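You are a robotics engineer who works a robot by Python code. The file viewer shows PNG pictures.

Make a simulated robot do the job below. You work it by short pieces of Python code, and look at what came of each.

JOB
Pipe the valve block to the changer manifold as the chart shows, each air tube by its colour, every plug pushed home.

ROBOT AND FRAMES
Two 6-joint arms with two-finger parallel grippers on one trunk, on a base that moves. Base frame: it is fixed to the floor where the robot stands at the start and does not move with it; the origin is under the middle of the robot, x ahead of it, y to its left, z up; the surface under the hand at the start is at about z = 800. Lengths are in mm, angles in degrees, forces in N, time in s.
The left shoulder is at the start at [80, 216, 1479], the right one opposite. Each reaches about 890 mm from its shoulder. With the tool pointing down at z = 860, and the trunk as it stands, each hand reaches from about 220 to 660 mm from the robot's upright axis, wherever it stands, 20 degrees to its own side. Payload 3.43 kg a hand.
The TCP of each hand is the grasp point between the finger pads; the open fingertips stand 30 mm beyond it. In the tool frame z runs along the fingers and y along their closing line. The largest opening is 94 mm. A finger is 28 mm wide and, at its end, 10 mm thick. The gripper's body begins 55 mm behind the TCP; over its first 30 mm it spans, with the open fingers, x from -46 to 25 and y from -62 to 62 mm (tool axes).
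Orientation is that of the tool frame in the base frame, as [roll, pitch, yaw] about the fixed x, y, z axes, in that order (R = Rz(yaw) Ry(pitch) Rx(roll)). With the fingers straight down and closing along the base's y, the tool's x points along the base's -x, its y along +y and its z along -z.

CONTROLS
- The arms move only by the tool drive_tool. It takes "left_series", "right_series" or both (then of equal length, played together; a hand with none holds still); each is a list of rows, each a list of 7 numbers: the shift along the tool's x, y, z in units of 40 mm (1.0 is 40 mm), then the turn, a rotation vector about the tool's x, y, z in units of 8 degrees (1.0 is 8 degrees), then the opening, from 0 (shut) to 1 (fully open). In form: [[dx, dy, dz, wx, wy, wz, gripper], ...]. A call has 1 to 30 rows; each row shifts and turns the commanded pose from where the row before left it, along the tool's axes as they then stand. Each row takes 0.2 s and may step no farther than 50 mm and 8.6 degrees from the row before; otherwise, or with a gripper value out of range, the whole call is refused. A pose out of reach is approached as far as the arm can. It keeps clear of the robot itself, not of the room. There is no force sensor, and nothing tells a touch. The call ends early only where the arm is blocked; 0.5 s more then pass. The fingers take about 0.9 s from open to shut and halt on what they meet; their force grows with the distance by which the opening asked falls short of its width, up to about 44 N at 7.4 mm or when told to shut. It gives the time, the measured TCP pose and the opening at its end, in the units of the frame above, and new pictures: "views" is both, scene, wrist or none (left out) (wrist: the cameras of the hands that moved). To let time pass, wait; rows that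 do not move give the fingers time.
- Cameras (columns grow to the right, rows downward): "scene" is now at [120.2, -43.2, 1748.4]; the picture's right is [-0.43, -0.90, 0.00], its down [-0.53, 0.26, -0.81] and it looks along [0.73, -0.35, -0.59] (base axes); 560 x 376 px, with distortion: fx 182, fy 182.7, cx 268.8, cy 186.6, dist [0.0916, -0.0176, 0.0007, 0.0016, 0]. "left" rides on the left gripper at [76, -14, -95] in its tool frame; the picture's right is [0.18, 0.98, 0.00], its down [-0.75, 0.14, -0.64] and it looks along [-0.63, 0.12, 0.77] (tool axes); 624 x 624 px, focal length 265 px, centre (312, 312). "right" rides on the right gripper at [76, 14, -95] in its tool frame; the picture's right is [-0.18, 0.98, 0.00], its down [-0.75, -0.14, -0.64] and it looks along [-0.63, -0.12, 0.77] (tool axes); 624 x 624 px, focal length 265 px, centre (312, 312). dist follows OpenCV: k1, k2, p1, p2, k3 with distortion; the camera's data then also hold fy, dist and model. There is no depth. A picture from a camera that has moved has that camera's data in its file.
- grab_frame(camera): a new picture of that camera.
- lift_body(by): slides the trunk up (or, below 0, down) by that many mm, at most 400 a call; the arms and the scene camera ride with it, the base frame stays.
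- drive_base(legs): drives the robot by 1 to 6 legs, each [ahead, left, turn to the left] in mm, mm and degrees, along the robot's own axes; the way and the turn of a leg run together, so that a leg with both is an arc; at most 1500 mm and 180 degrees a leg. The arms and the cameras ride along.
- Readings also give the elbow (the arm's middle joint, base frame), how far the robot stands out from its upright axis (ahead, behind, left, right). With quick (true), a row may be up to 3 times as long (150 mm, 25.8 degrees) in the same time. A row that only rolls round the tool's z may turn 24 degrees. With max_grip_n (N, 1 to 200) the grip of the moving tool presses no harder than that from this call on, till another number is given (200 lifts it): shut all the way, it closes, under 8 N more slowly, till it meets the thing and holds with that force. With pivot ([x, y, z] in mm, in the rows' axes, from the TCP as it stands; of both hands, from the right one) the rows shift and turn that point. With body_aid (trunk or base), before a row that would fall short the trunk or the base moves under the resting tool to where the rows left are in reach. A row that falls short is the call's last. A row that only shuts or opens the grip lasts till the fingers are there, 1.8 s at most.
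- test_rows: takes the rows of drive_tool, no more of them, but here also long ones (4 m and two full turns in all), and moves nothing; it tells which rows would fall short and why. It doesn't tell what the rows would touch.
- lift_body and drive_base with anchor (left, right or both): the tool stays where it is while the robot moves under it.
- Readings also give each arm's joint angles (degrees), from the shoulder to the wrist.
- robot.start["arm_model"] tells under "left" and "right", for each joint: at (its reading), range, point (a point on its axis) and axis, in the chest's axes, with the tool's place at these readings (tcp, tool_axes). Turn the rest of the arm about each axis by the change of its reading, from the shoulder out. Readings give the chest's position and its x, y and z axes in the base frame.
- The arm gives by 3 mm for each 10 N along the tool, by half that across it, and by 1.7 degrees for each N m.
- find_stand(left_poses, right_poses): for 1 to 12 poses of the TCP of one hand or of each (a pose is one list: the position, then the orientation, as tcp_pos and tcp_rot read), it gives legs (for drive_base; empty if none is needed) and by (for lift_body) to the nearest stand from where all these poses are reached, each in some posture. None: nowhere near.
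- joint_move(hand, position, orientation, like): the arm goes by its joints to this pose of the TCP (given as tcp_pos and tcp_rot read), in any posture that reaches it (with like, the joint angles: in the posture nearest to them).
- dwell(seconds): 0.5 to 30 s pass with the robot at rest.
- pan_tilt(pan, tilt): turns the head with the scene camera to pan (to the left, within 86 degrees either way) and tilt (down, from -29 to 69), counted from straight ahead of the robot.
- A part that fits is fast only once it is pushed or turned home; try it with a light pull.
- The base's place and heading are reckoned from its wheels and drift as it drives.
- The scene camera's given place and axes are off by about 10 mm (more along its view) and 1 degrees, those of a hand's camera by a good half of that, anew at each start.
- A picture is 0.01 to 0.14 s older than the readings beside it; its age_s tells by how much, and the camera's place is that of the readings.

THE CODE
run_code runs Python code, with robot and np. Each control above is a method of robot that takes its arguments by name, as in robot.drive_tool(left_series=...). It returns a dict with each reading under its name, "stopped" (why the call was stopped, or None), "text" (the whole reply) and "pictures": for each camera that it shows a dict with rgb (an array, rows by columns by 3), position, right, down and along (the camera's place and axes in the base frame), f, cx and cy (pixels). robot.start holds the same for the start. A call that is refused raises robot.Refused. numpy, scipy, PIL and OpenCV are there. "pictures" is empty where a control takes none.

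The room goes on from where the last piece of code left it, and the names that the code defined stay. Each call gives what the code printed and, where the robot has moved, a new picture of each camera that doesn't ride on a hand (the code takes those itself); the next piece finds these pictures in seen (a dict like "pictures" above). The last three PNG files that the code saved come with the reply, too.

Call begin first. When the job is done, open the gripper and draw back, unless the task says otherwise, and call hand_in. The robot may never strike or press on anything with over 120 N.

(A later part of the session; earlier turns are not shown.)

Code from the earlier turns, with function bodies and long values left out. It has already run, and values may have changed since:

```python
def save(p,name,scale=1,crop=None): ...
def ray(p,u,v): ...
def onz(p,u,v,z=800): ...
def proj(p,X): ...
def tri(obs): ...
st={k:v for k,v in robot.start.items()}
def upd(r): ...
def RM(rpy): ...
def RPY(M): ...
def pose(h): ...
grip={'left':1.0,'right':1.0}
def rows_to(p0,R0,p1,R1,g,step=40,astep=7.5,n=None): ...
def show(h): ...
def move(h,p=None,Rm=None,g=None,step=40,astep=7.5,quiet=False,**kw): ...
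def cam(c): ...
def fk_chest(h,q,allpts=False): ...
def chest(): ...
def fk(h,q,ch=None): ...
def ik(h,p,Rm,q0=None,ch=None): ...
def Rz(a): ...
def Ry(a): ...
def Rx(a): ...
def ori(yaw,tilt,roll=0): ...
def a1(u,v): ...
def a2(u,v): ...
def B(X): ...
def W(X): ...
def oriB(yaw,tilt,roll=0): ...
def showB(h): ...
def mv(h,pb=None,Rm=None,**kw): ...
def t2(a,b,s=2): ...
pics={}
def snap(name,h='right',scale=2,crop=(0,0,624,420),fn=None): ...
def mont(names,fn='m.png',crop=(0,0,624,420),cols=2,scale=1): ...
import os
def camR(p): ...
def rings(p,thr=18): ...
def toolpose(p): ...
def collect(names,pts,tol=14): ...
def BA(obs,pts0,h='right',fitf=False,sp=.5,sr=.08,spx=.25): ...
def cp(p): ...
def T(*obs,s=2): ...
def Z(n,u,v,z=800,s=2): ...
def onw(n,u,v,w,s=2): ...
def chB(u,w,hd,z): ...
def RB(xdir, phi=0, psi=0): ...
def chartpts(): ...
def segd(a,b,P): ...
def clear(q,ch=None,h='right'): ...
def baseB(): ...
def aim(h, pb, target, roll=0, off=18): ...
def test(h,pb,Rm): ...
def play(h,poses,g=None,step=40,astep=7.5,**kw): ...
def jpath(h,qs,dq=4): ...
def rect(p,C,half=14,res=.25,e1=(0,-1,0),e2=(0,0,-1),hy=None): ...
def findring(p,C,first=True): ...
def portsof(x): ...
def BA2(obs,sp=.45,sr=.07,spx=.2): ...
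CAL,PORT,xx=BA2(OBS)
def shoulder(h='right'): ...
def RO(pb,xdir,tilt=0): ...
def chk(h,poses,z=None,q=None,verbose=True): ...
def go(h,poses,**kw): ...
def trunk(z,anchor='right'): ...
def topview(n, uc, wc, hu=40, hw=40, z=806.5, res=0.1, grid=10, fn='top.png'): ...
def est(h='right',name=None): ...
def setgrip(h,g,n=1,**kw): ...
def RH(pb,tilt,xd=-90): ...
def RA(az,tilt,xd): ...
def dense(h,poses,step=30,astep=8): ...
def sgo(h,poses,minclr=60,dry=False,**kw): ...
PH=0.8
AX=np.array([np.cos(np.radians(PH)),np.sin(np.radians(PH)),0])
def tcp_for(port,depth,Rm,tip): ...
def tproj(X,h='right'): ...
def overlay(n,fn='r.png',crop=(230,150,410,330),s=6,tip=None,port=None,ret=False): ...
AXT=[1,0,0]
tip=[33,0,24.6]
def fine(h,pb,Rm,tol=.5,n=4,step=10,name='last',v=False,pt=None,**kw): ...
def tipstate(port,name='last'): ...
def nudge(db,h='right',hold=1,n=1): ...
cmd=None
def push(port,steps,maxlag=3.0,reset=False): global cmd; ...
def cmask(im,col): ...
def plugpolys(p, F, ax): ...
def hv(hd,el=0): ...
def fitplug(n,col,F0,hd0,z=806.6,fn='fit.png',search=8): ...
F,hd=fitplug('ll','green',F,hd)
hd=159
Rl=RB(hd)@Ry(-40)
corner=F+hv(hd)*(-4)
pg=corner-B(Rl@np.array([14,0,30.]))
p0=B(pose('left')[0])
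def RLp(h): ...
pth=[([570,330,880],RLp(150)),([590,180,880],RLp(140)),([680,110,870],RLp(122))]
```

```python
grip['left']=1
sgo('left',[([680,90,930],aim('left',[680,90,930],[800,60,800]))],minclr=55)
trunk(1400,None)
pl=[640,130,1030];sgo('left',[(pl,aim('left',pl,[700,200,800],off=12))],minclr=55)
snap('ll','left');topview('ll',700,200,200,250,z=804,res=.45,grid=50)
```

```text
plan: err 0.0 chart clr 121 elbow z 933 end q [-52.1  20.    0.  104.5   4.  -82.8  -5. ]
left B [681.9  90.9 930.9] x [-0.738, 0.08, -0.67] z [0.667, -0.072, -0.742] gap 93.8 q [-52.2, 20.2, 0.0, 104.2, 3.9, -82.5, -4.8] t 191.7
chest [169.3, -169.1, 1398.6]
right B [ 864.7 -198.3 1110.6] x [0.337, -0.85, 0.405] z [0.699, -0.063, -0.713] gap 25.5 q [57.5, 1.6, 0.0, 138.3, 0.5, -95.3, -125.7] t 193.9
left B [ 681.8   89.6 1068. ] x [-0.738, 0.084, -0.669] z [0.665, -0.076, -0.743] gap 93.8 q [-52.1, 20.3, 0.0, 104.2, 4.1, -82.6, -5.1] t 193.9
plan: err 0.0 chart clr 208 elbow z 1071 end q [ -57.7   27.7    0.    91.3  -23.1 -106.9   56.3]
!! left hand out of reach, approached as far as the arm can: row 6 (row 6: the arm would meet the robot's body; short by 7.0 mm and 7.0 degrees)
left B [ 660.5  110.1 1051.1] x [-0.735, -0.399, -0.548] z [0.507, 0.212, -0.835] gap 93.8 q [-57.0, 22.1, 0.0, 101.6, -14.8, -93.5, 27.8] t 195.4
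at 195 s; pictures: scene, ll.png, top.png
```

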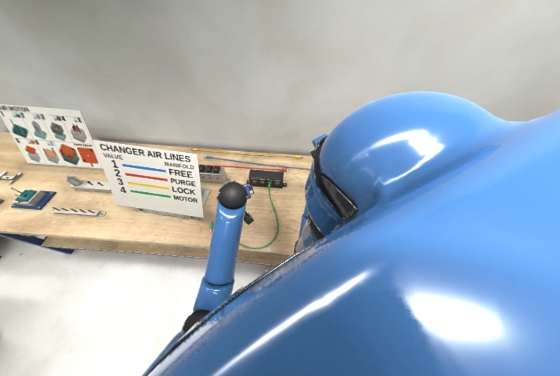

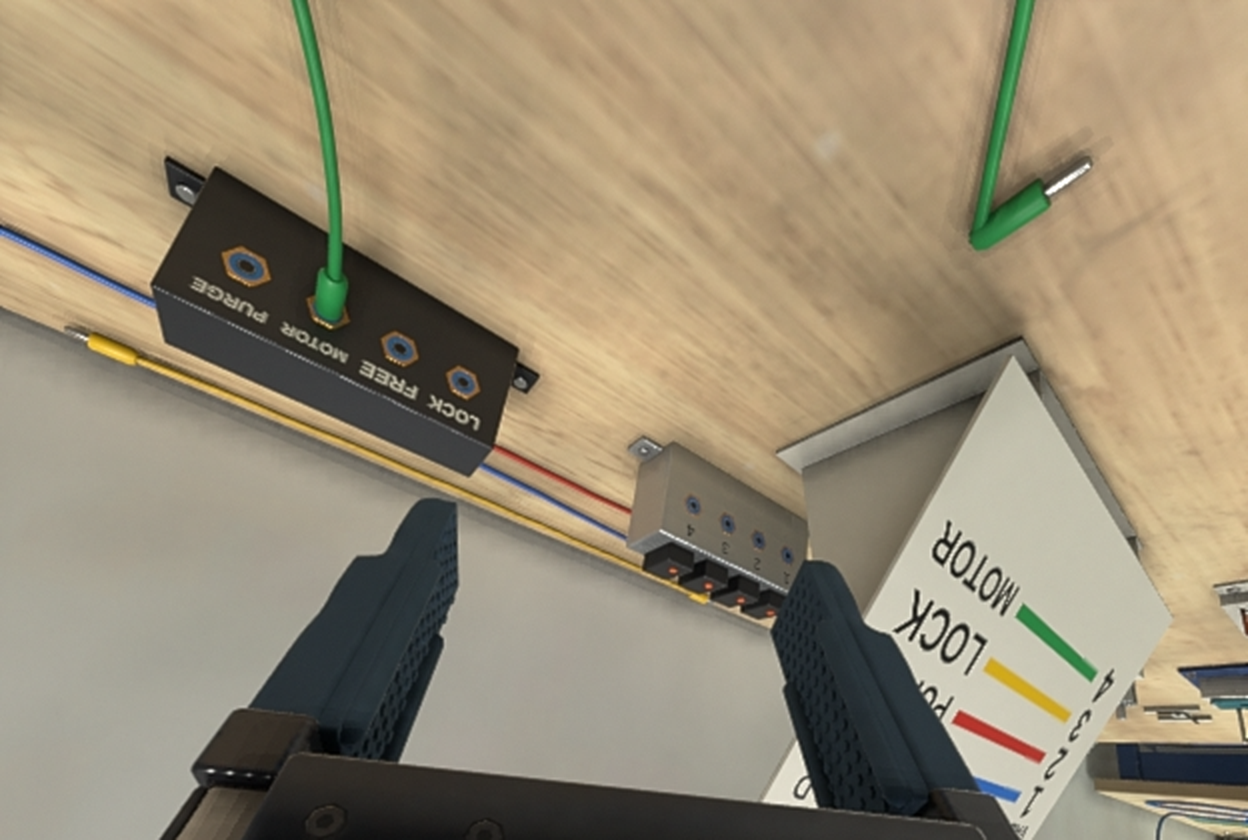

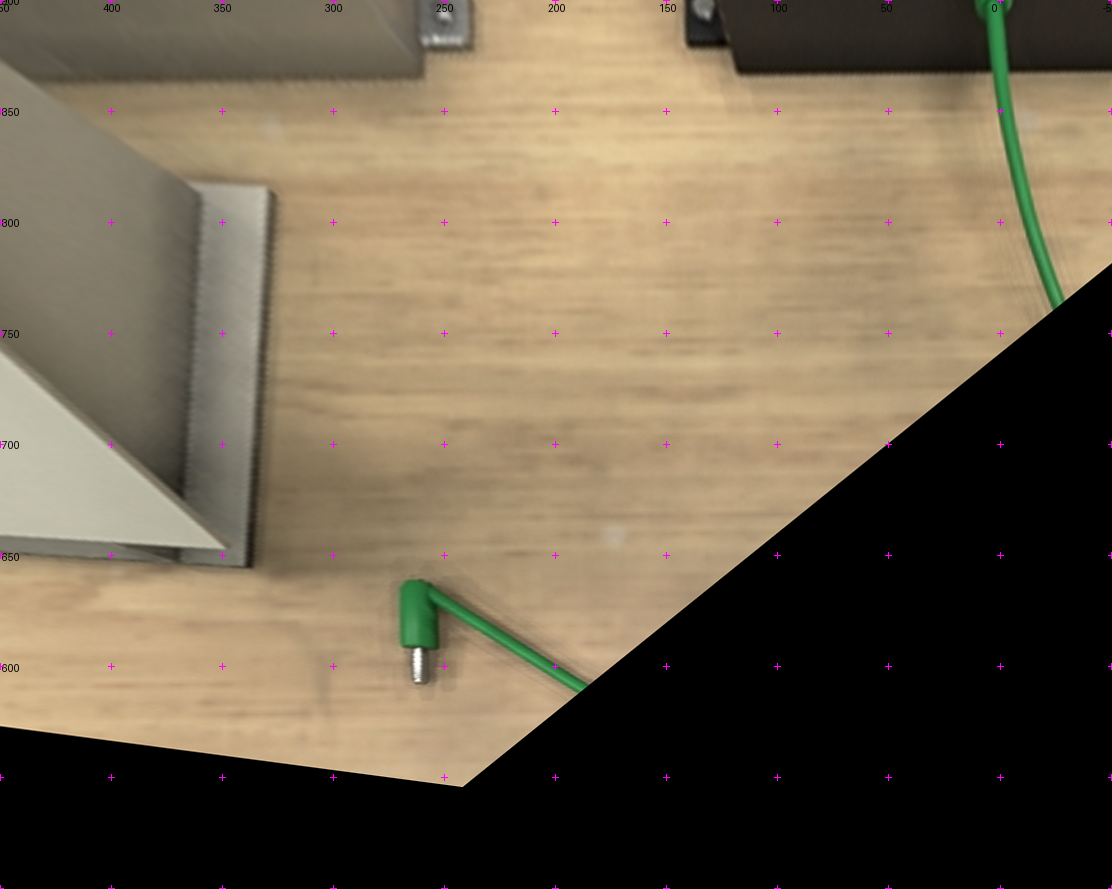

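```python
def RT(hd,pitch=15): return RB(hd+180)@Ry(-pitch)   # tool -x along heading hd, hand leaning back
pl=[600,185,930]
sgo('left',[([640,170,1020],RT(25,25)),(pl,RT(40,15))],minclr=60)
snap('ll','left');topview('ll',620,170,110,140,z=803,res=.25,grid=20)
```

```text
plan: err 0.0 chart clr 148 elbow z 1065 end q [-46.4  17.7   0.   90.4  -8.5 -95.6  32.9]
left B [600.9 187.1 928.4] x [-0.74, -0.621, -0.259] z [0.201, 0.164, -0.966] gap 93.8 q [-46.4, 17.7, 0.0, 90.0, -8.4, -95.2, 33.0] t 196.9
at 197 s; pictures: scene, ll.png, top.png
```

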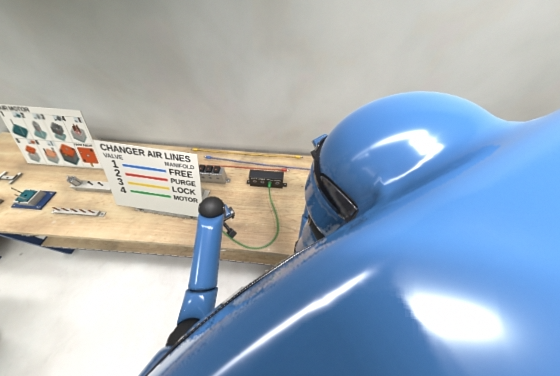

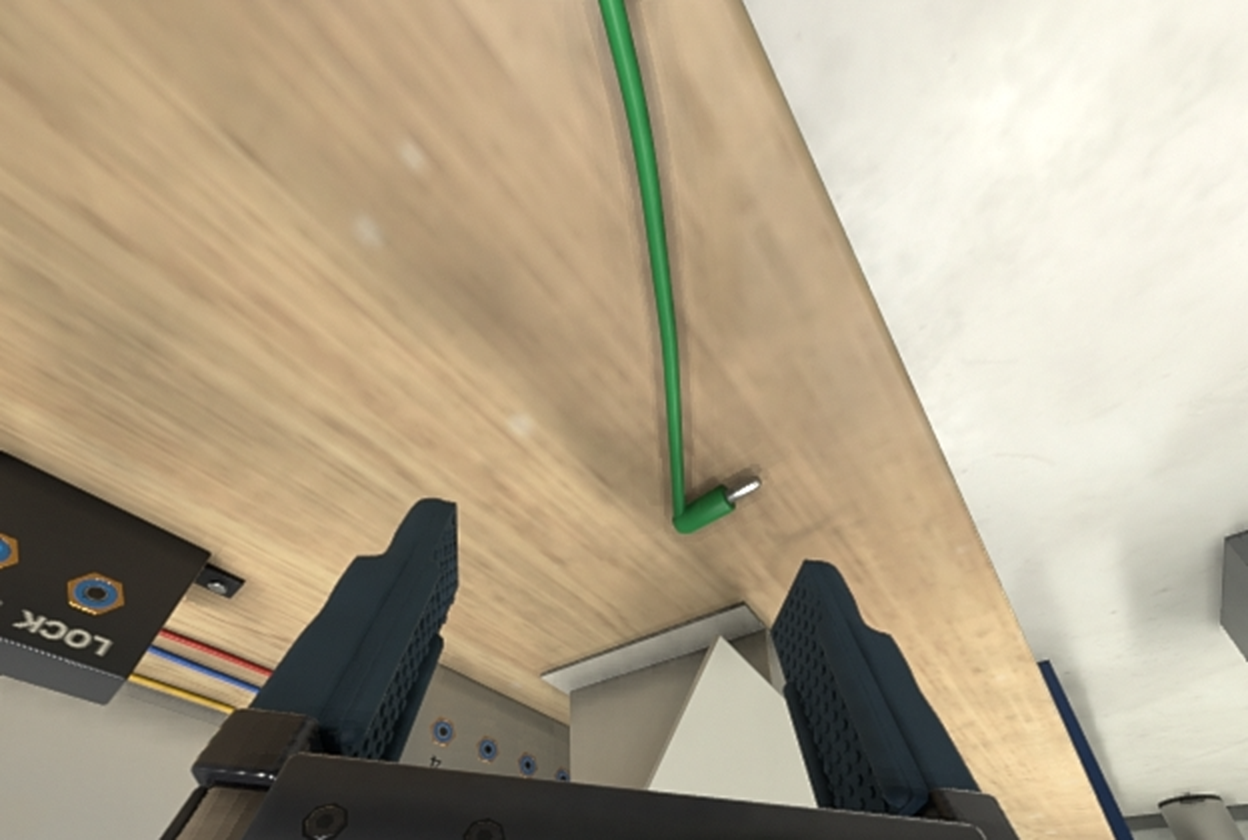

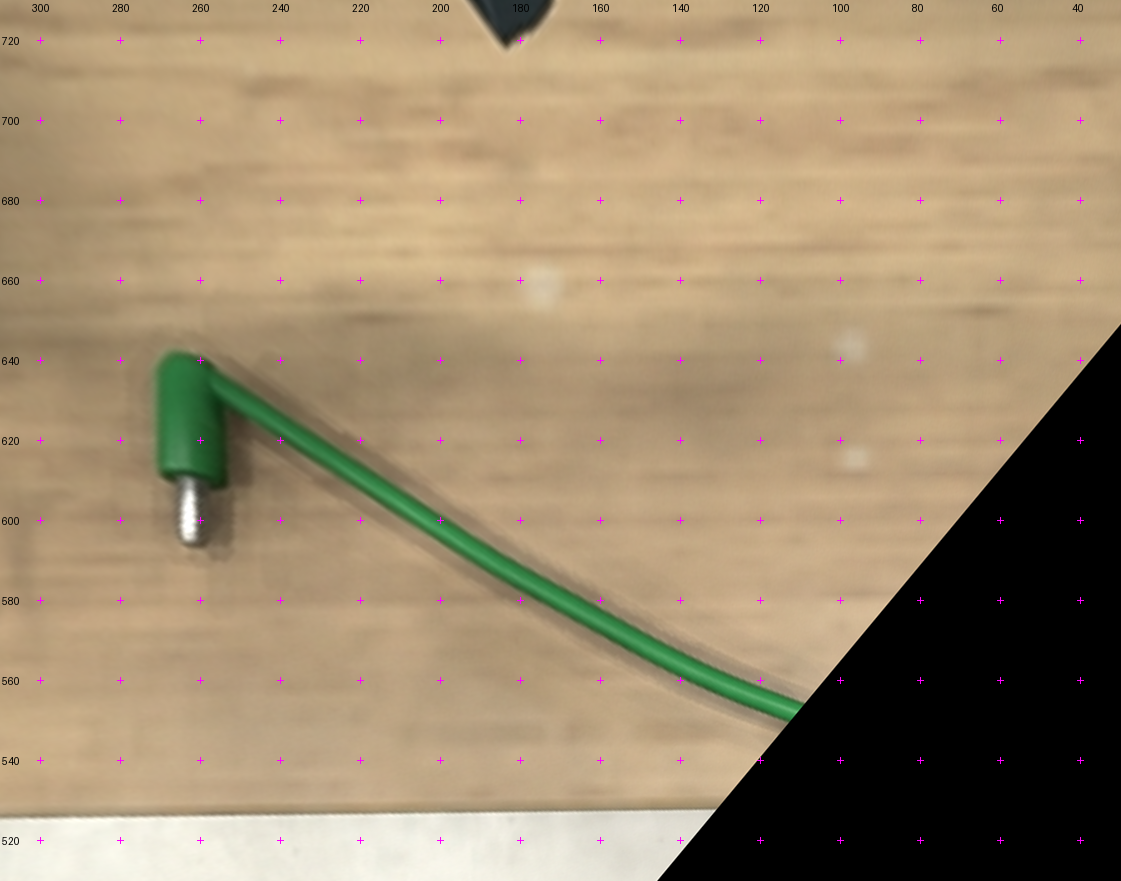

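```python
def tubegrasp_pose(P,hd,pitch=15,z=800.9):
    Rl=RT(hd,pitch);c=np.array([P[0],P[1],z])-3*hv(hd);return c-B(Rl@np.array([14,0,30.])),Rl
pg,Rl=tubegrasp_pose([577,165],62);print(pg)
grip['left']=.27
sgo('left',[(pg+[0,0,25],Rl)],minclr=60)
fine('left',pg+[0,0,12],Rl,n=1,tol=1,name='l0_')
fine('left',pg,Rl,n=2,tol=.7,step=6,name='l1')
setgrip('left',0,2,max_grip_n=20);est('left','l2')
go('left',[(pg+[15,-5,70],Rl)],step=12);upd(robot.dwell(seconds=1.5));est('left','l3')
mont(['l1','l2','l3'],crop=(192,170,432,410),scale=2,cols=3)
save(cam('scene'),'s.png',8,(180,170,300,270))
```

```text
[578.3 167.4 833.5]
plan: err 0.0 chart clr 147 elbow z 1059 end q [-50.2  15.3   0.   80.8 -13.  -88.7  59.9]
left B [579.2 165.4 859.9] x [-0.454, -0.853, -0.257] z [0.122, 0.226, -0.966] gap 25.3 q [-50.5, 15.2, 0.0, 81.2, -13.1, -89.0, 60.1] t 198.2
fine [576.6 168.2 845.1] err [ 1.7 -0.7  0.4] 0.14 gap 25.3
fine [577.8 167.9 834.5] err [ 0.5 -0.5 -1. ] 0.14 gap 25.3
gap 5.0
left B [596.  160.8 900.9] x [-0.455, -0.852, -0.261] z [0.121, 0.231, -0.965] gap 5.0 q [-51.1, 18.5, 0.0, 84.1, -13.2, -95.2, 59.2] t 203.8
at 205 s; pictures: scene, m.png, s.png
```

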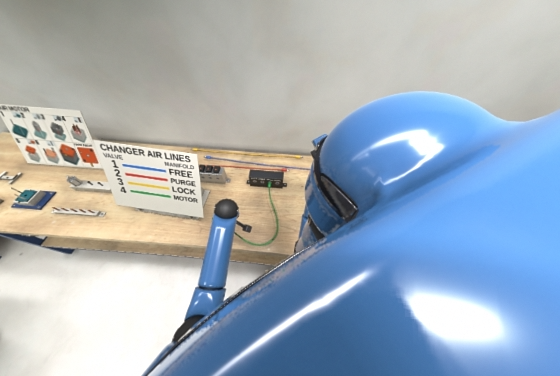

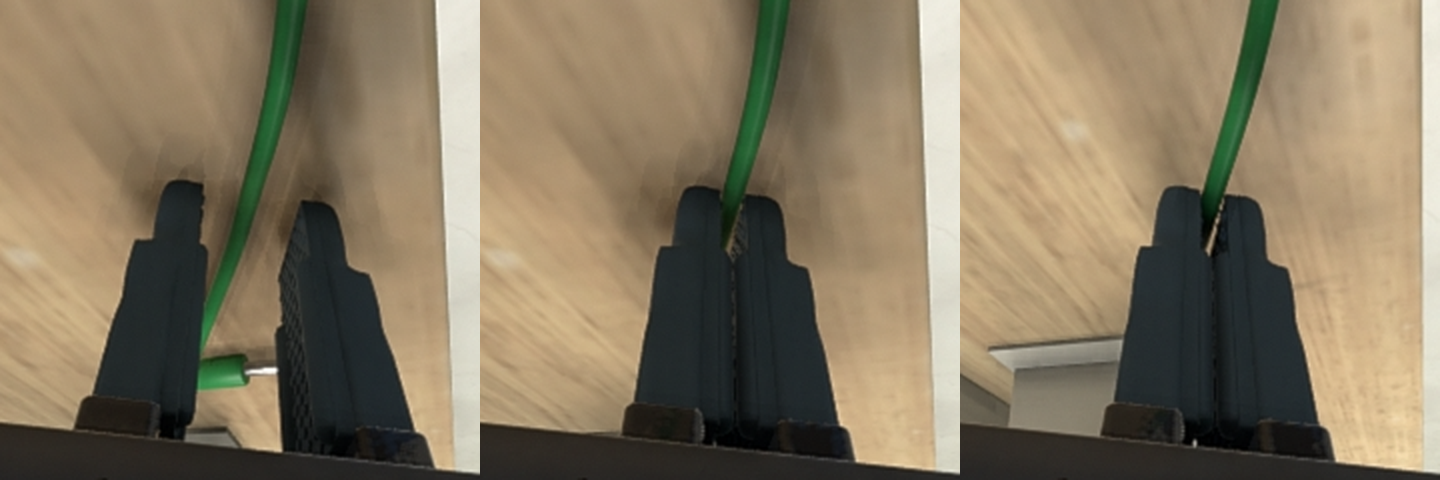

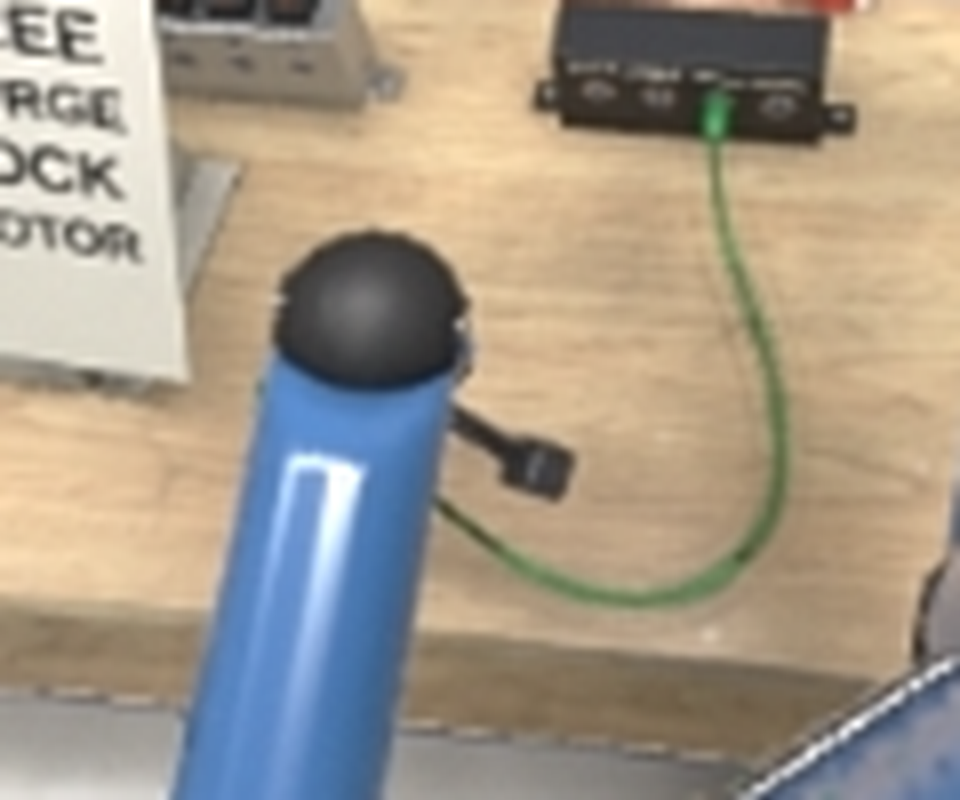

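```python
sgo('left',[([670,170,900],RT(25)),([700,175,900],RT(0))],minclr=55,step=15,astep=5)
pr=[810,-10,960];grip['right']=.9
sgo('right',[([850,-100,1050],RO([850,-100,1050],-120,30)),(pr,aim('right',pr,[790,170,840],off=15))])
snap('rr')
```

```text
plan: err 0.0 chart clr 105 elbow z 1071 end q [-44.8  33.2   0.   60.3   1.8 -78.6  -7.1]
left B [697.6 175.3 901.7] x [-0.967, -0.01, -0.254] z [0.254, -0.006, -0.967] gap 5.0 q [-44.6, 33.0, 0.0, 61.1, 2.1, -79.6, -6.7] t 208.6
plan: err 0.0 chart clr 345 elbow z 1036 end q [  55.     2.9    0.   100.3   57.3 -100.9  -81.4]
right B [810.1  -9.6 960.5] x [0.012, -0.556, -0.831] z [-0.009, 0.831, -0.556] gap 84.7 q [55.1, 2.7, 0.0, 100.6, 57.5, -100.7, -81.3] t 212.5
at 213 s; pictures: scene, rr.png
```

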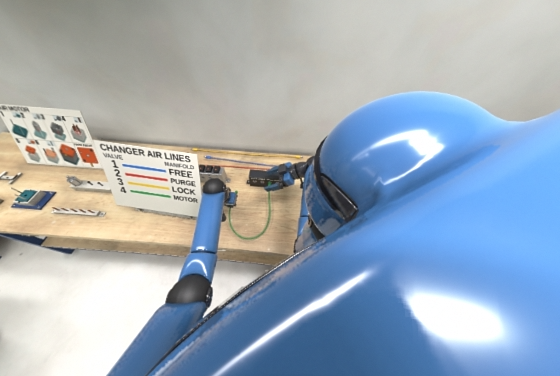

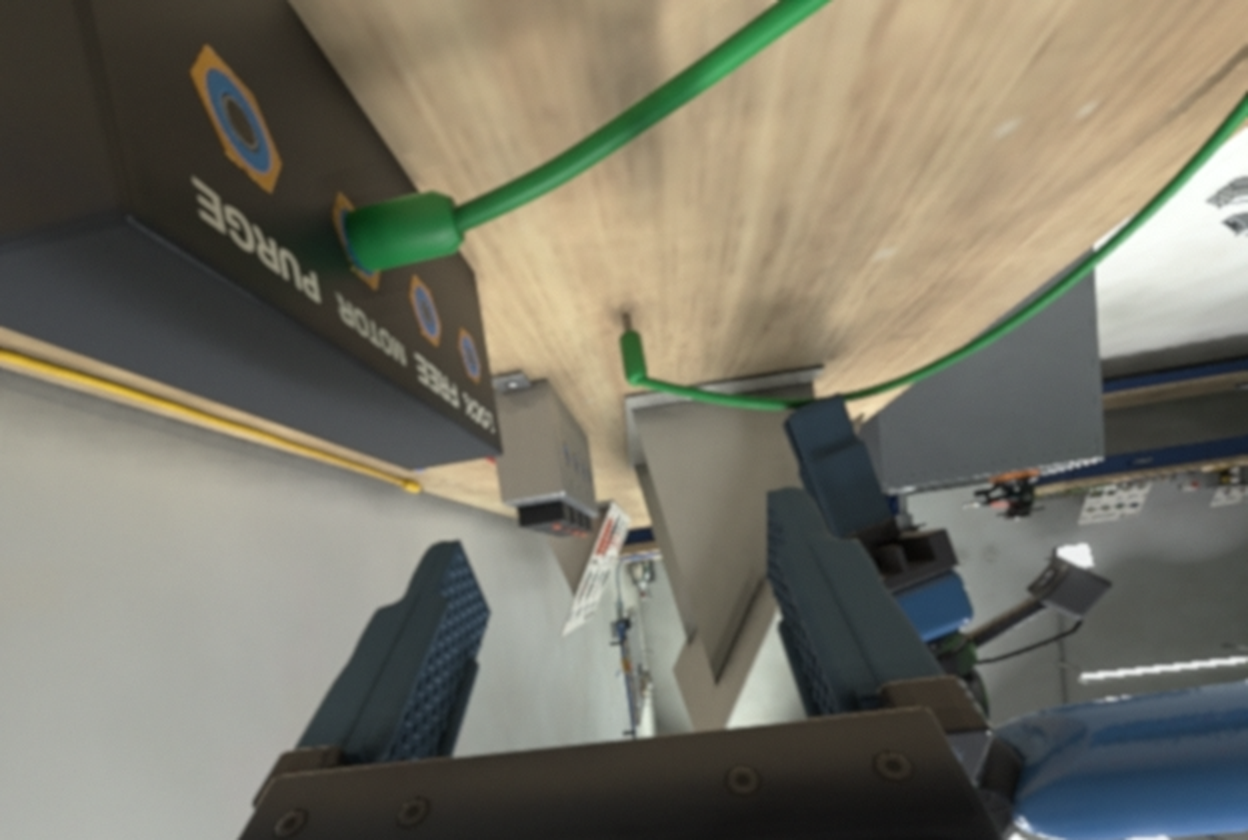

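```python
print(Z('rr',625,315,800))
sgo('left',[([690,177,890],RT(-3)),([668,182,868],RT(-8)),([650,186,840],RT(-10))],minclr=55,step=6,astep=3)
snap('rr');topview('rr',750,170,100,100,z=806,res=.25,grid=20)
```

```text
[801.6 188.9 800. ]
plan: err 0.0 chart clr 94 elbow z 1086 end q [-41.8  25.    0.   63.1   5.3 -74.  -20.8]
left B [649.8 186.7 840.7] x [-0.95, 0.174, -0.259] z [0.255, -0.045, -0.966] gap 5.0 q [-41.7, 25.1, 0.0, 62.9, 5.2, -74.0, -21.2] t 216.1
at 216 s; pictures: scene, rr.png, top.png
```

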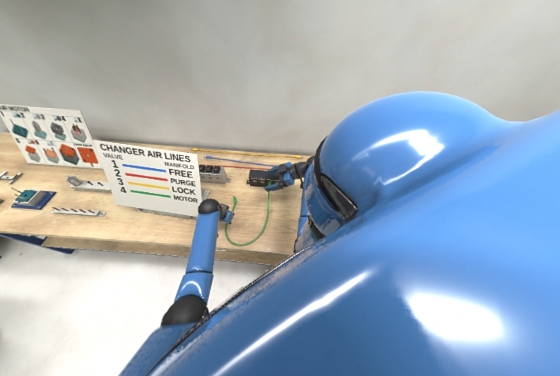

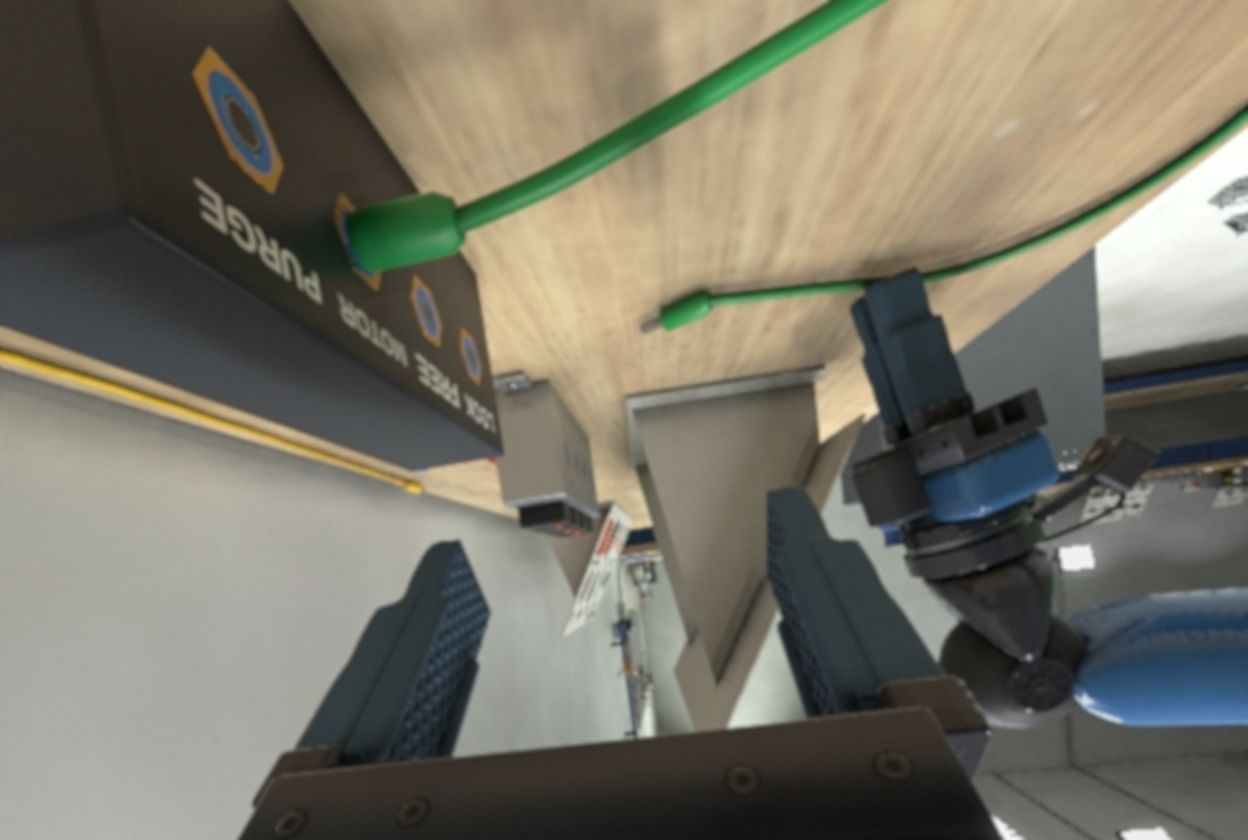

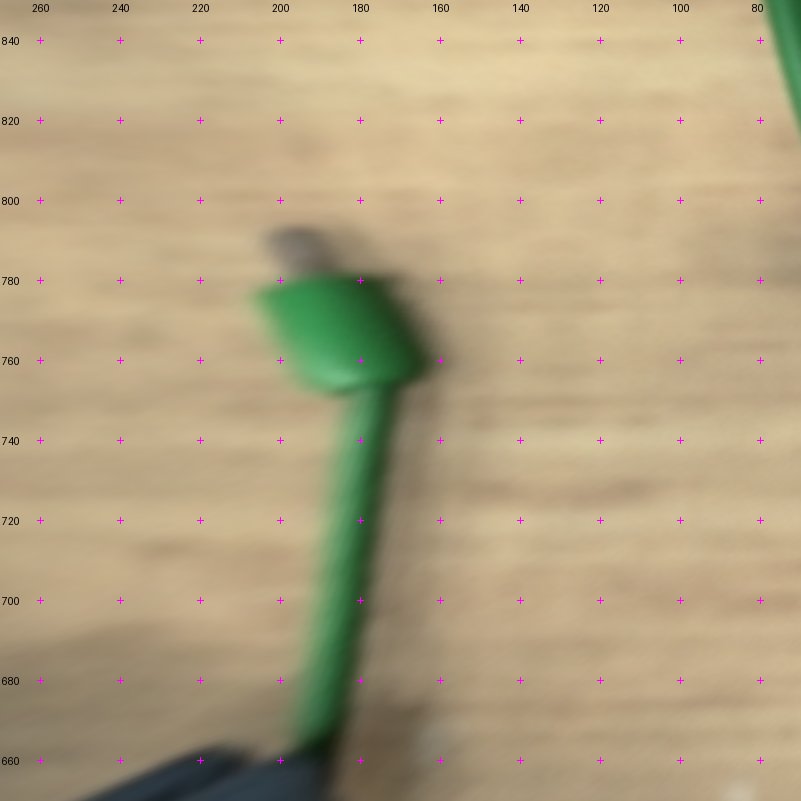

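```python
sgo('left',[([640,200,839],RT(-8))],minclr=55,step=6,astep=3)
est('right','rr');F,hd=fitplug('rr','green',[772,195],15,fn='fit0.png',search=12)
grip['right']=.33
pg=F-17*hv(hd);pg[2]=890
sgo('right',[([820,60,980],RO([820,60,980],-70,10)),([800,140,940],RB(-20)),(pg,RB(hd))],step=25)
est('right','rr');F,hd=fitplug('rr','green',F,hd)
```

```text
plan: err 0.0 chart clr 83 elbow z 1081 end q [-40.2  23.5   0.   65.2   5.2 -74.6 -20.3]
left B [641.7 200.9 838. ] x [-0.957, 0.129, -0.259] z [0.256, -0.035, -0.966] gap 5.0 q [-40.2, 23.8, 0.0, 64.9, 5.1, -74.5, -20.2] t 217.2
plug green front [769.1 203.1] heading 27.3
plan: err 0.0 chart clr 85 elbow z 1039 end q [   3.2   19.1    0.    82.3   -0.  -101.4 -158.8]
right B [754.9 196.4 889.5] x [0.887, 0.462, 0.0] z [0.0, -0.0, -1.0] gap 31.7 q [3.3, 19.3, 0.0, 82.1, 0.0, -101.4, -159.0] t 222.0
plug green front [768.5 201.3] heading 28.5
at 222 s; pictures: scene, fit0.png, fit.png
```

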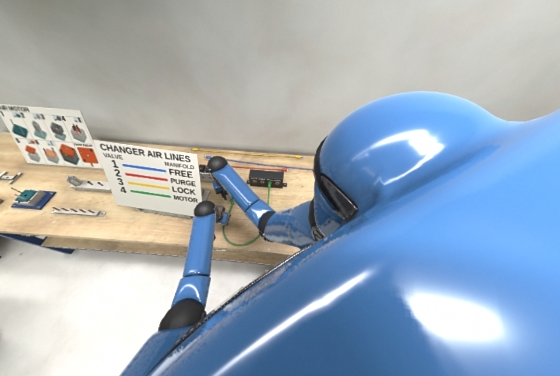

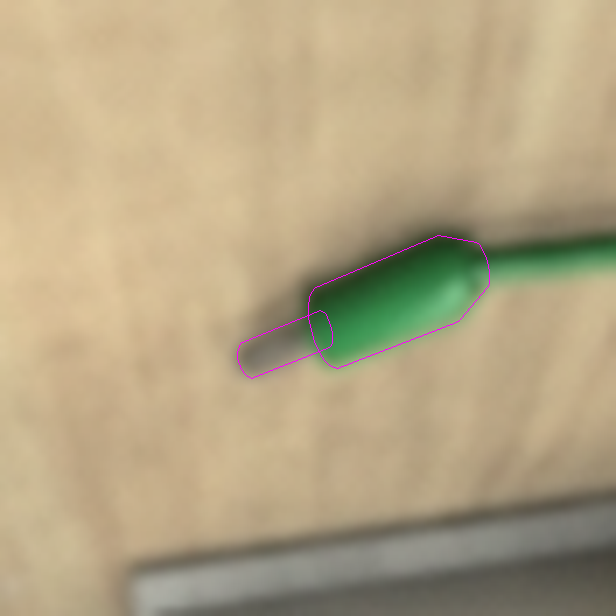

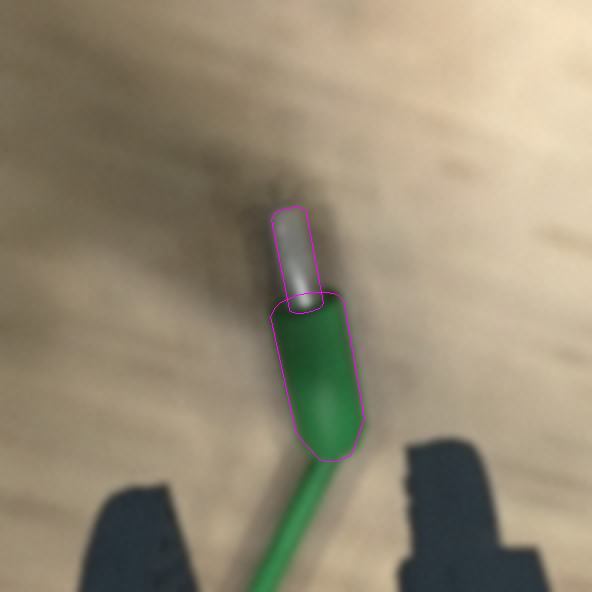

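```python
def grasp_plug(col,F,hd,back=16.5,psi=0,op=.3):
    global tip,AXT
    Rg=RB(hd)@Ry(-psi);c=F-(back-14)*hv(hd);c[2]=801.3;pg=c-B(Rg@np.array([14,0,30.]))
    grip['right']=op
    fine('right',pg+[0,0,14],Rg,n=2,tol=1,name='g0')
    fine('right',pg,Rg,n=2,tol=.7,step=6,name='g1')
    setgrip('right',0,2,max_grip_n=200);upd(robot.dwell(seconds=.5));t,Rt=est('right','g2')
    F2,hd2=fitplug('g2',col,F,hd,search=0)
    tip=Rt.T@(W(F2+16*hv(hd2))-t);AXT=Rt.T@W(hv(hd2));print('tip in tool',tip,np.round(AXT,3).tolist())
    AXT[1]=0;AXT/=np.linalg.norm(AXT);tip[1]=0
grasp_plug('green',F,hd)
overlay('g2',tip=tip,s=5)
```

```text
fine [755.  192.1 845.3] err [-1.   1.4 -0. ] 0.5 gap 28.5
fine [753.5 193.4 831.1] err [0.5 0.  0.2] 0.6 gap 28.5
gap 12.3
plug green front [771.9 203.6] heading 20.6
tip in tool [35.9  2.5 24.7] [0.992, 0.128, -0.0]
at 228 s; pictures: scene, fit.png, r.png
```

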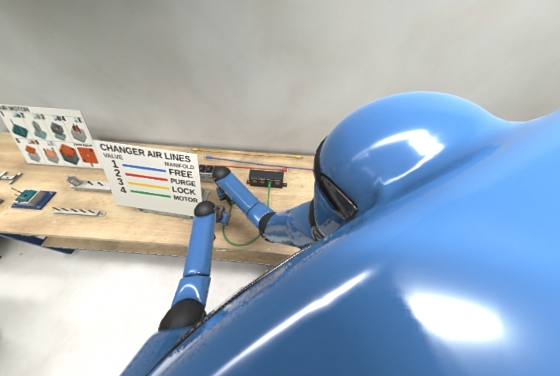

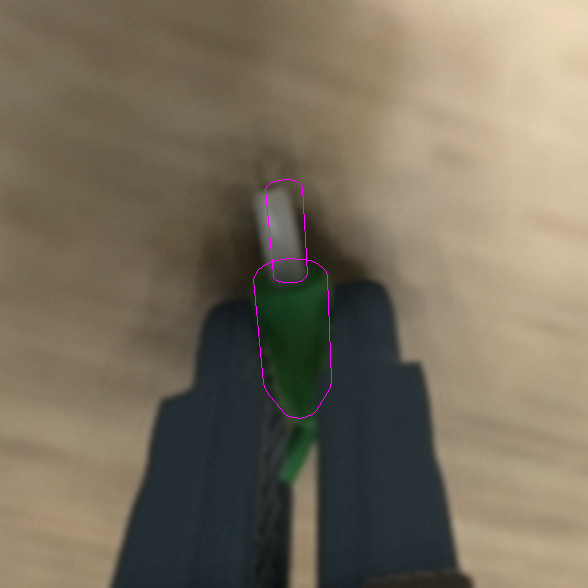

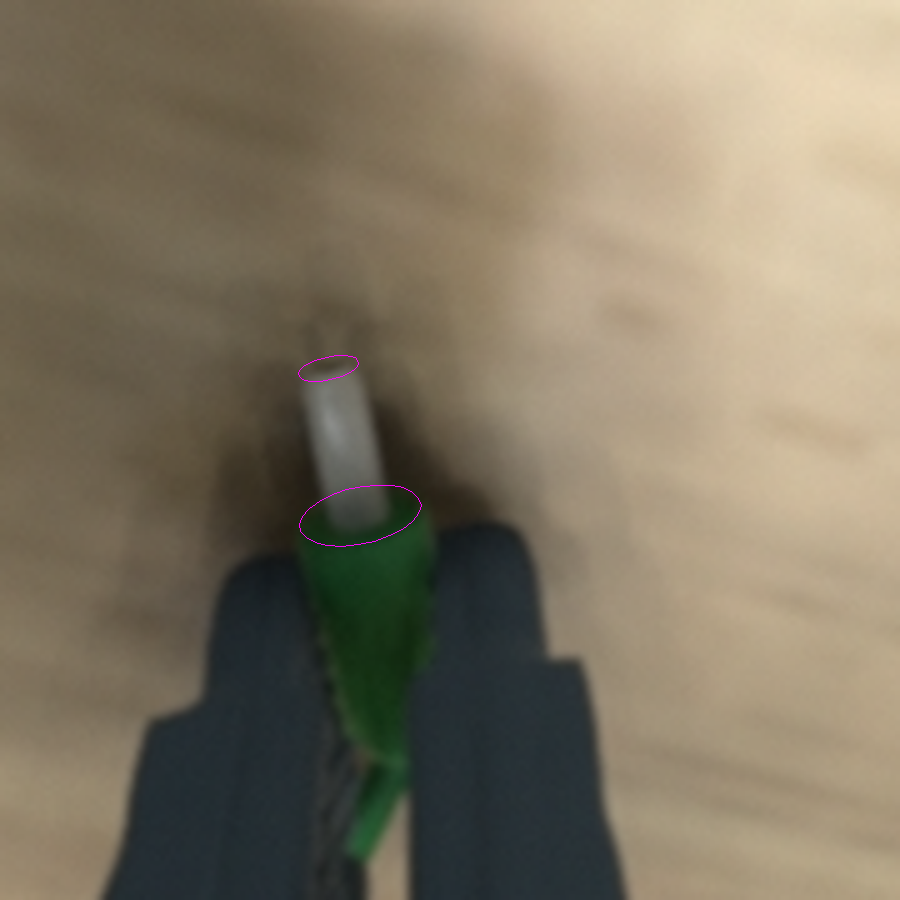

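```python
tip=np.array([34.3,0,24.7]);AXT=np.array([1.,0,0])
setgrip('left',.3,2,max_grip_n=200)
sgo('left',[([620,200,920],RT(-5,25))],minclr=55,step=20)
grip['left']=1
pl=[570,200,930];sgo('left',[(pl,aim('left',pl,[864,270,850],off=15))],minclr=55)
Rm=RB(PH,8);pp=tcp_for('v4',-14,Rm,tip);print(pp)
sgo('right',[([760,196,875],RB(22)),([800,250,880],RB(5,5)),(pp,Rm)],minclr=60,step=15,astep=4)
est('right','last');overlay('last',tip=tip,port='v4',s=4)
snap('ll','left')
```

```text
gap 27.7
plan: err 0.0 chart clr 91 elbow z 1057 end q [-38.8  14.5   0.   90.9   7.6 -81.5 -17.5]
left B [618.4 200.6 920.1] x [-0.902, 0.085, -0.423] z [0.421, -0.033, -0.906] gap 27.7 q [-38.8, 14.2, 0.0, 91.4, 7.4, -81.8, -17.8] t 229.9
plan: err 0.0 chart clr 131 elbow z 1034 end q [-44.5 -11.    0.  100.8 -25.1 -21.1  26.7]
left B [569.6 200.7 931.1] x [-0.312, -0.099, -0.945] z [0.905, 0.272, -0.327] gap 93.7 q [-44.6, -11.1, 0.0, 100.7, -25.7, -20.9, 27.6] t 231.9
[815.8 285.1 874.9]
plan: err 0.0 chart clr 48 elbow z 1069 end q [   3.8   36.2    0.    51.4    5.5  -81.7 -133.4]
NOT RUN (6.483935873071655e-13, array([757. , 194.8, 853.3]), array([   3.5,   19.3,    0. ,   75.4,   -0. ,  -94.8, -156.8]))
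Traceback (most recent call last):
  File "code60", line 8, in <module>
    sgo('right',[([760,196,875],RB(22)),([800,250,880],RB(5,5)),(pp,Rm)],minclr=60,step=15,astep=4)
    ~~~^^^^^^^^^^^^^^^^^^^^^^^^^^^^^^^^^^^^^^^^^^^^^^^^^^^^^^^^^^^^^^^^^^^^^^^^^^^^^^^^^^^^^^^^^^^^
  File "code38", line 15, in sgo
    if worst[0]>1.5 or mc<minclr or ez<880: print('NOT RUN',worst);raise RuntimeError('plan refused')
                                                                   ^^^^^^^^^^^^^^^^^^^^^^^^^^^^^^^^^^
RuntimeError: plan refused
at 232 s; pictures: scene
```

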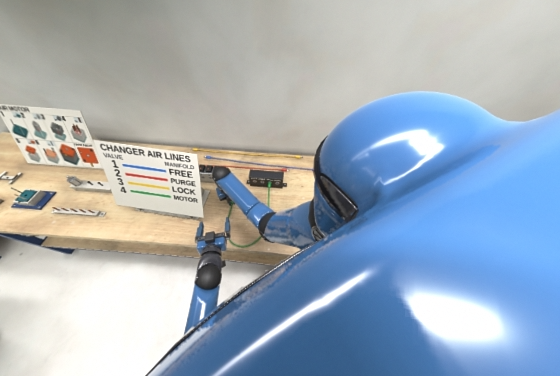

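```python
Rm=RB(PH,20);pp=tcp_for('v4',-14,Rm,tip);print(pp)
sgo('right',[([760,196,875],RB(22)),([800,240,880],RB(5,15)),(pp,Rm)],minclr=65,step=15,astep=4)
est('right','last');overlay('last',tip=tip,port='v4',s=4)
snap('ll','left')
```

```text
[815.9 280.1 873.7]
plan: err 0.0 chart clr 84 elbow z 1069 end q [   7.3   29.1    0.    61.5   14.7  -76.9 -138. ]
right B [814.2 281.3 873.6] x [1.0, 0.01, -0.003] z [-0.007, 0.34, -0.94] gap 12.2 q [7.2, 28.9, 0.0, 62.0, 14.6, -77.2, -137.6] t 234.8
at 235 s; pictures: scene, r.png, ll.png
```

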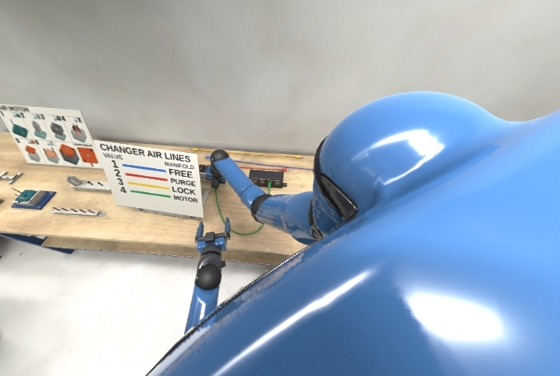

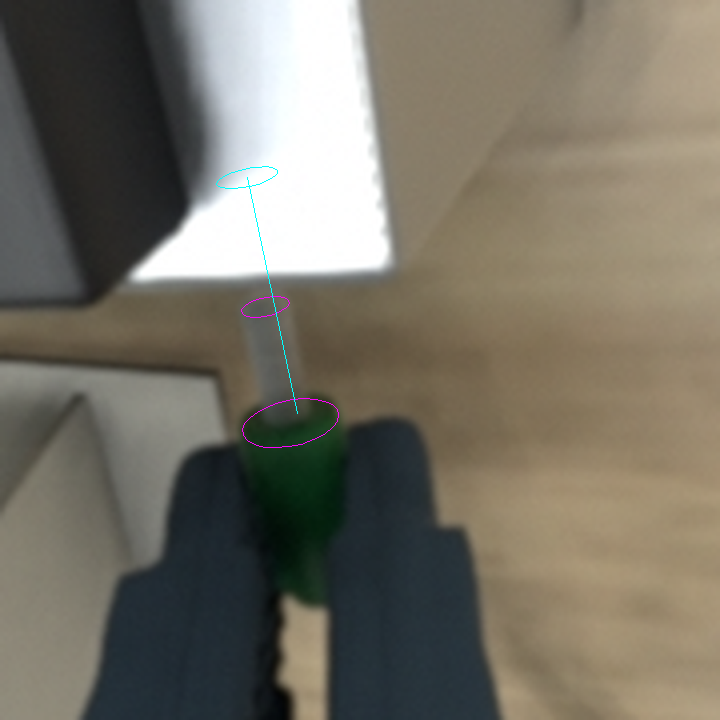

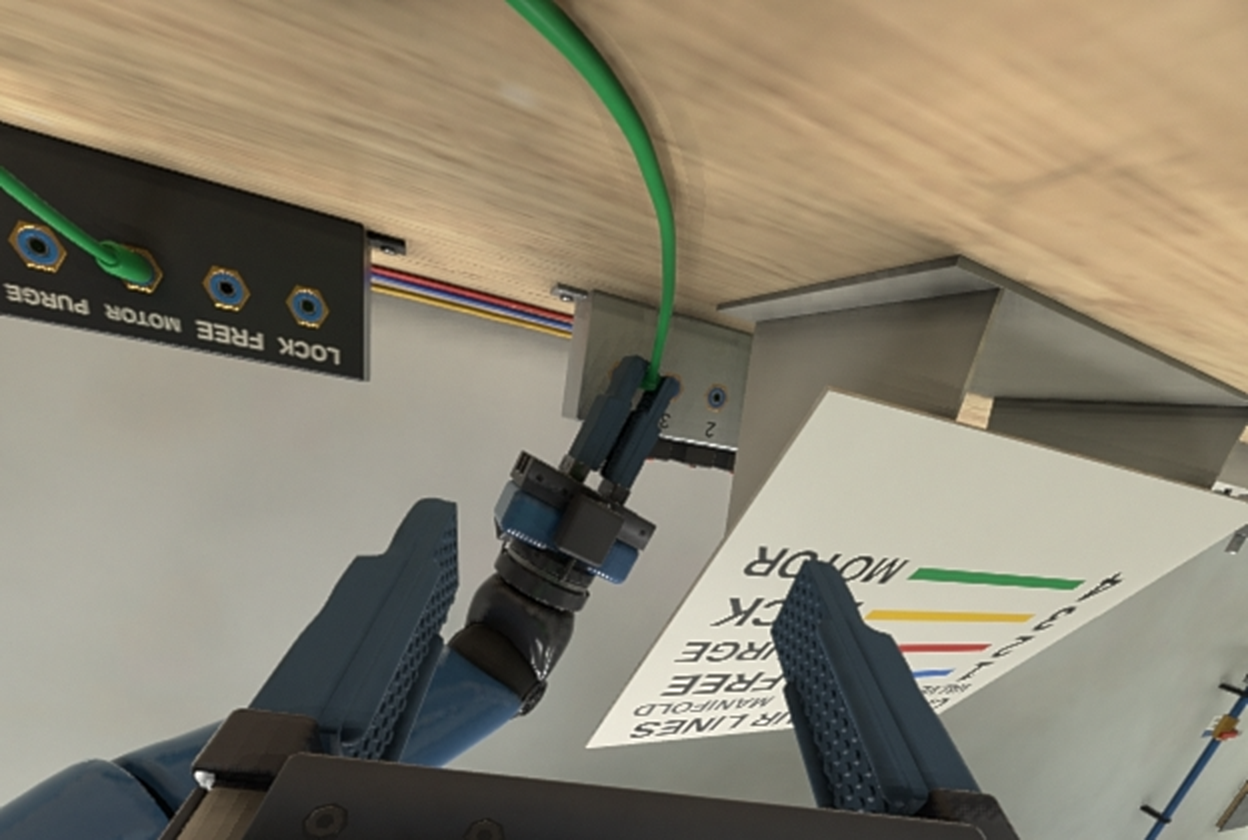

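```python
def insert(port,Rm,maxlag=10):
    global cmd
    fine('right',tcp_for(port,-4,Rm,tip),Rm,n=5,pt=tip,tol=.6)
    x,a=tipstate(port);cmd=x[0];hist=[]
    for i in range(22):
        s=2.0 if cmd-x[0]<6 else 1.5
        nudge(s*AX);cmd+=s;x,a=tipstate(port);lag=cmd-x[0];hist.append(x[0])
        print('cmd %.1f'%cmd,'tip',x,'ang',a,'lag %.1f'%lag,'gap',st['right_finger_gap'])
        if x[0]<3.5 and lag>4.2: print('blocked at the mouth');return False
        if x[0]>14.3 and lag>7.2 and len(hist)>2 and hist[-2]>14: print('home');return True
        if lag>maxlag: print('lag limit');return False
    return False
ok=insert('v4',Rm)
overlay('last',tip=tip,port='v4',s=4)
```

```text
fine [825.7 281.  873.8] err [ 0.1 -0.6 -0. ] 0.23 gap 12.2
cmd -2.1 tip [-1.7  0.4  1.4] ang [-0.1 -0. ] lag -0.5 gap 12.2
cmd -0.1 tip [-0.3 -0.7  1.5] ang [-0.2 -0.1] lag 0.1 gap 12.2
cmd 1.9 tip [ 1.1 -0.5  0.4] ang [-0.1 -0.2] lag 0.8 gap 12.2
cmd 3.9 tip [ 1.3  0.4 -0.3] ang [ 0.1 -0.3] lag 2.6 gap 12.2
cmd 5.9 tip [ 4.3  0.6 -1.2] ang [ 0.1 -0.2] lag 1.6 gap 12.2
cmd 7.9 tip [ 4.3 -0.6 -0.5] ang [ 0.3 -0.3] lag 3.5 gap 12.2
cmd 9.9 tip [ 8.3  0.8 -0.2] ang [ 0.1 -0.3] lag 1.6 gap 12.2
cmd 11.9 tip [ 8.7 -0.1 -0.6] ang [ 0.2 -0.3] lag 3.1 gap 12.2
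cmd 13.9 tip [ 9.6  0.4 -0.9] ang [ 0.3 -0.5] lag 4.3 gap 12.2
cmd 15.9 tip [10.2  0.6  0.4] ang [ 0.4 -0.6] lag 5.7 gap 12.2
cmd 17.9 tip [11.1  0.5  0.2] ang [ 0.5 -0.6] lag 6.8 gap 12.2
cmd 19.4 tip [13.6  0.1 -0.8] ang [ 0.4 -0.6] lag 5.8 gap 12.2
cmd 21.4 tip [15.1  0.7 -0.8] ang [ 0.4 -0.7] lag 6.3 gap 12.2
cmd 22.9 tip [15.1  0.7 -0.8] ang [ 0.5 -0.7] lag 7.7 gap 12.2
home
at 244 s; pictures: scene, r.png
```

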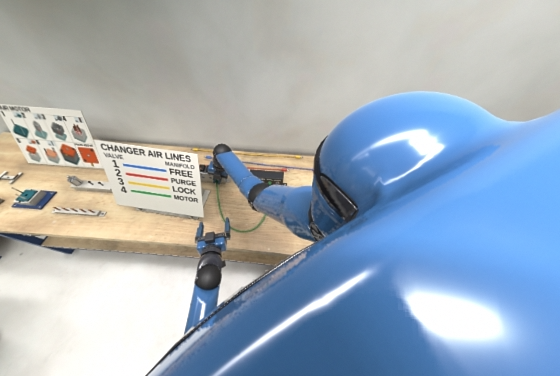

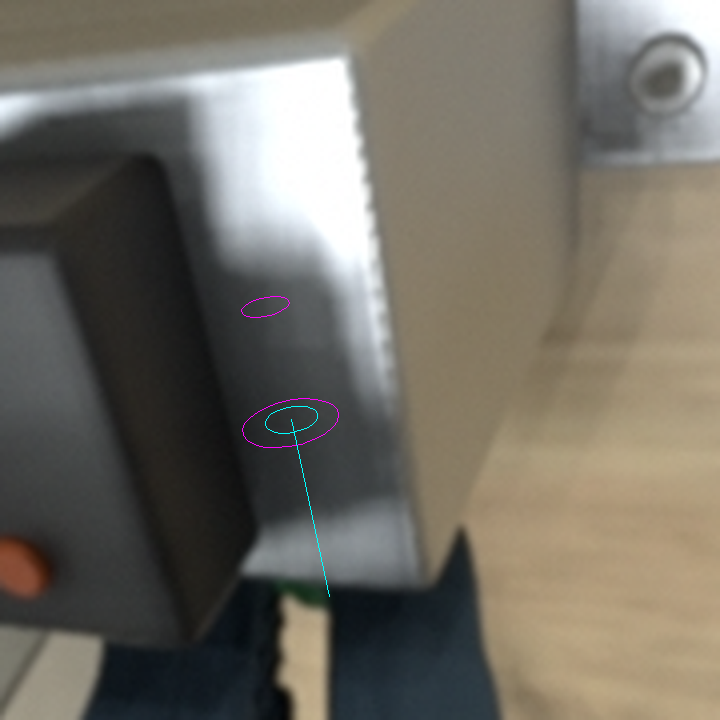

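```python
def pulltest(port):
    x,a=tipstate(port);lag=cmd-x[0];n=int(np.ceil((lag+2.6)/3))
    push(port,[-(lag+2.6)/n]*n,maxlag=12)
    x2,a=tipstate(port);print('moved on pull',round(x2[0]-x[0],1))
    push(port,[2.2],maxlag=12)
    return x2[0]-x[0]
def release(up=70,back=4):
    setgrip('right',.25,2)
    nudge([-back,0,0]);z=B(pose('right')[1][:,2]);nudge(-z*up,n=4)
push('v4',[1.5,1],maxlag=11)
d=pulltest('v4')
if d>-1.6:
    release()
    snap('ll','left',fn='tmp.png');os.remove('tmp.png');uv=proj(cp('ll'),W(PORT['v4'])).astype(int)
    overlay('ll','l.png',crop=(uv[0]-70,uv[1]-50,uv[0]+70,uv[1]+50),s=8,port='v4')
```

```text
cmd 24.4 tip [15.4  0.4 -1. ] ang [ 0.5 -0.8] lag 9.0 gap 12.2
cmd 25.4 tip [15.6 -0.1 -0.9] ang [ 0.5 -0.9] lag 9.8 gap 12.2
cmd 22.9 tip [15.5 -0.1 -1. ] ang [ 0.4 -0.9] lag 7.3 gap 12.2
cmd 20.4 tip [15.4  0.4 -0.9] ang [ 0.3 -0.6] lag 5.0 gap 12.2
cmd 17.9 tip [14.8  0.6 -1. ] ang [ 0.3 -0.4] lag 3.1 gap 12.2
cmd 15.5 tip [15.1  0.5 -0.8] ang [ 0.2 -0. ] lag 0.4 gap 12.2
cmd 13.0 tip [14.8 -0.  -0.9] ang [0.1 0.1] lag -1.8 gap 12.2
moved on pull -0.8
cmd 15.2 tip [14.8  0.1 -0.9] ang [0.1 0.1] lag 0.4 gap 12.2
gap 23.3
at 251 s; pictures: scene, l.png
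```

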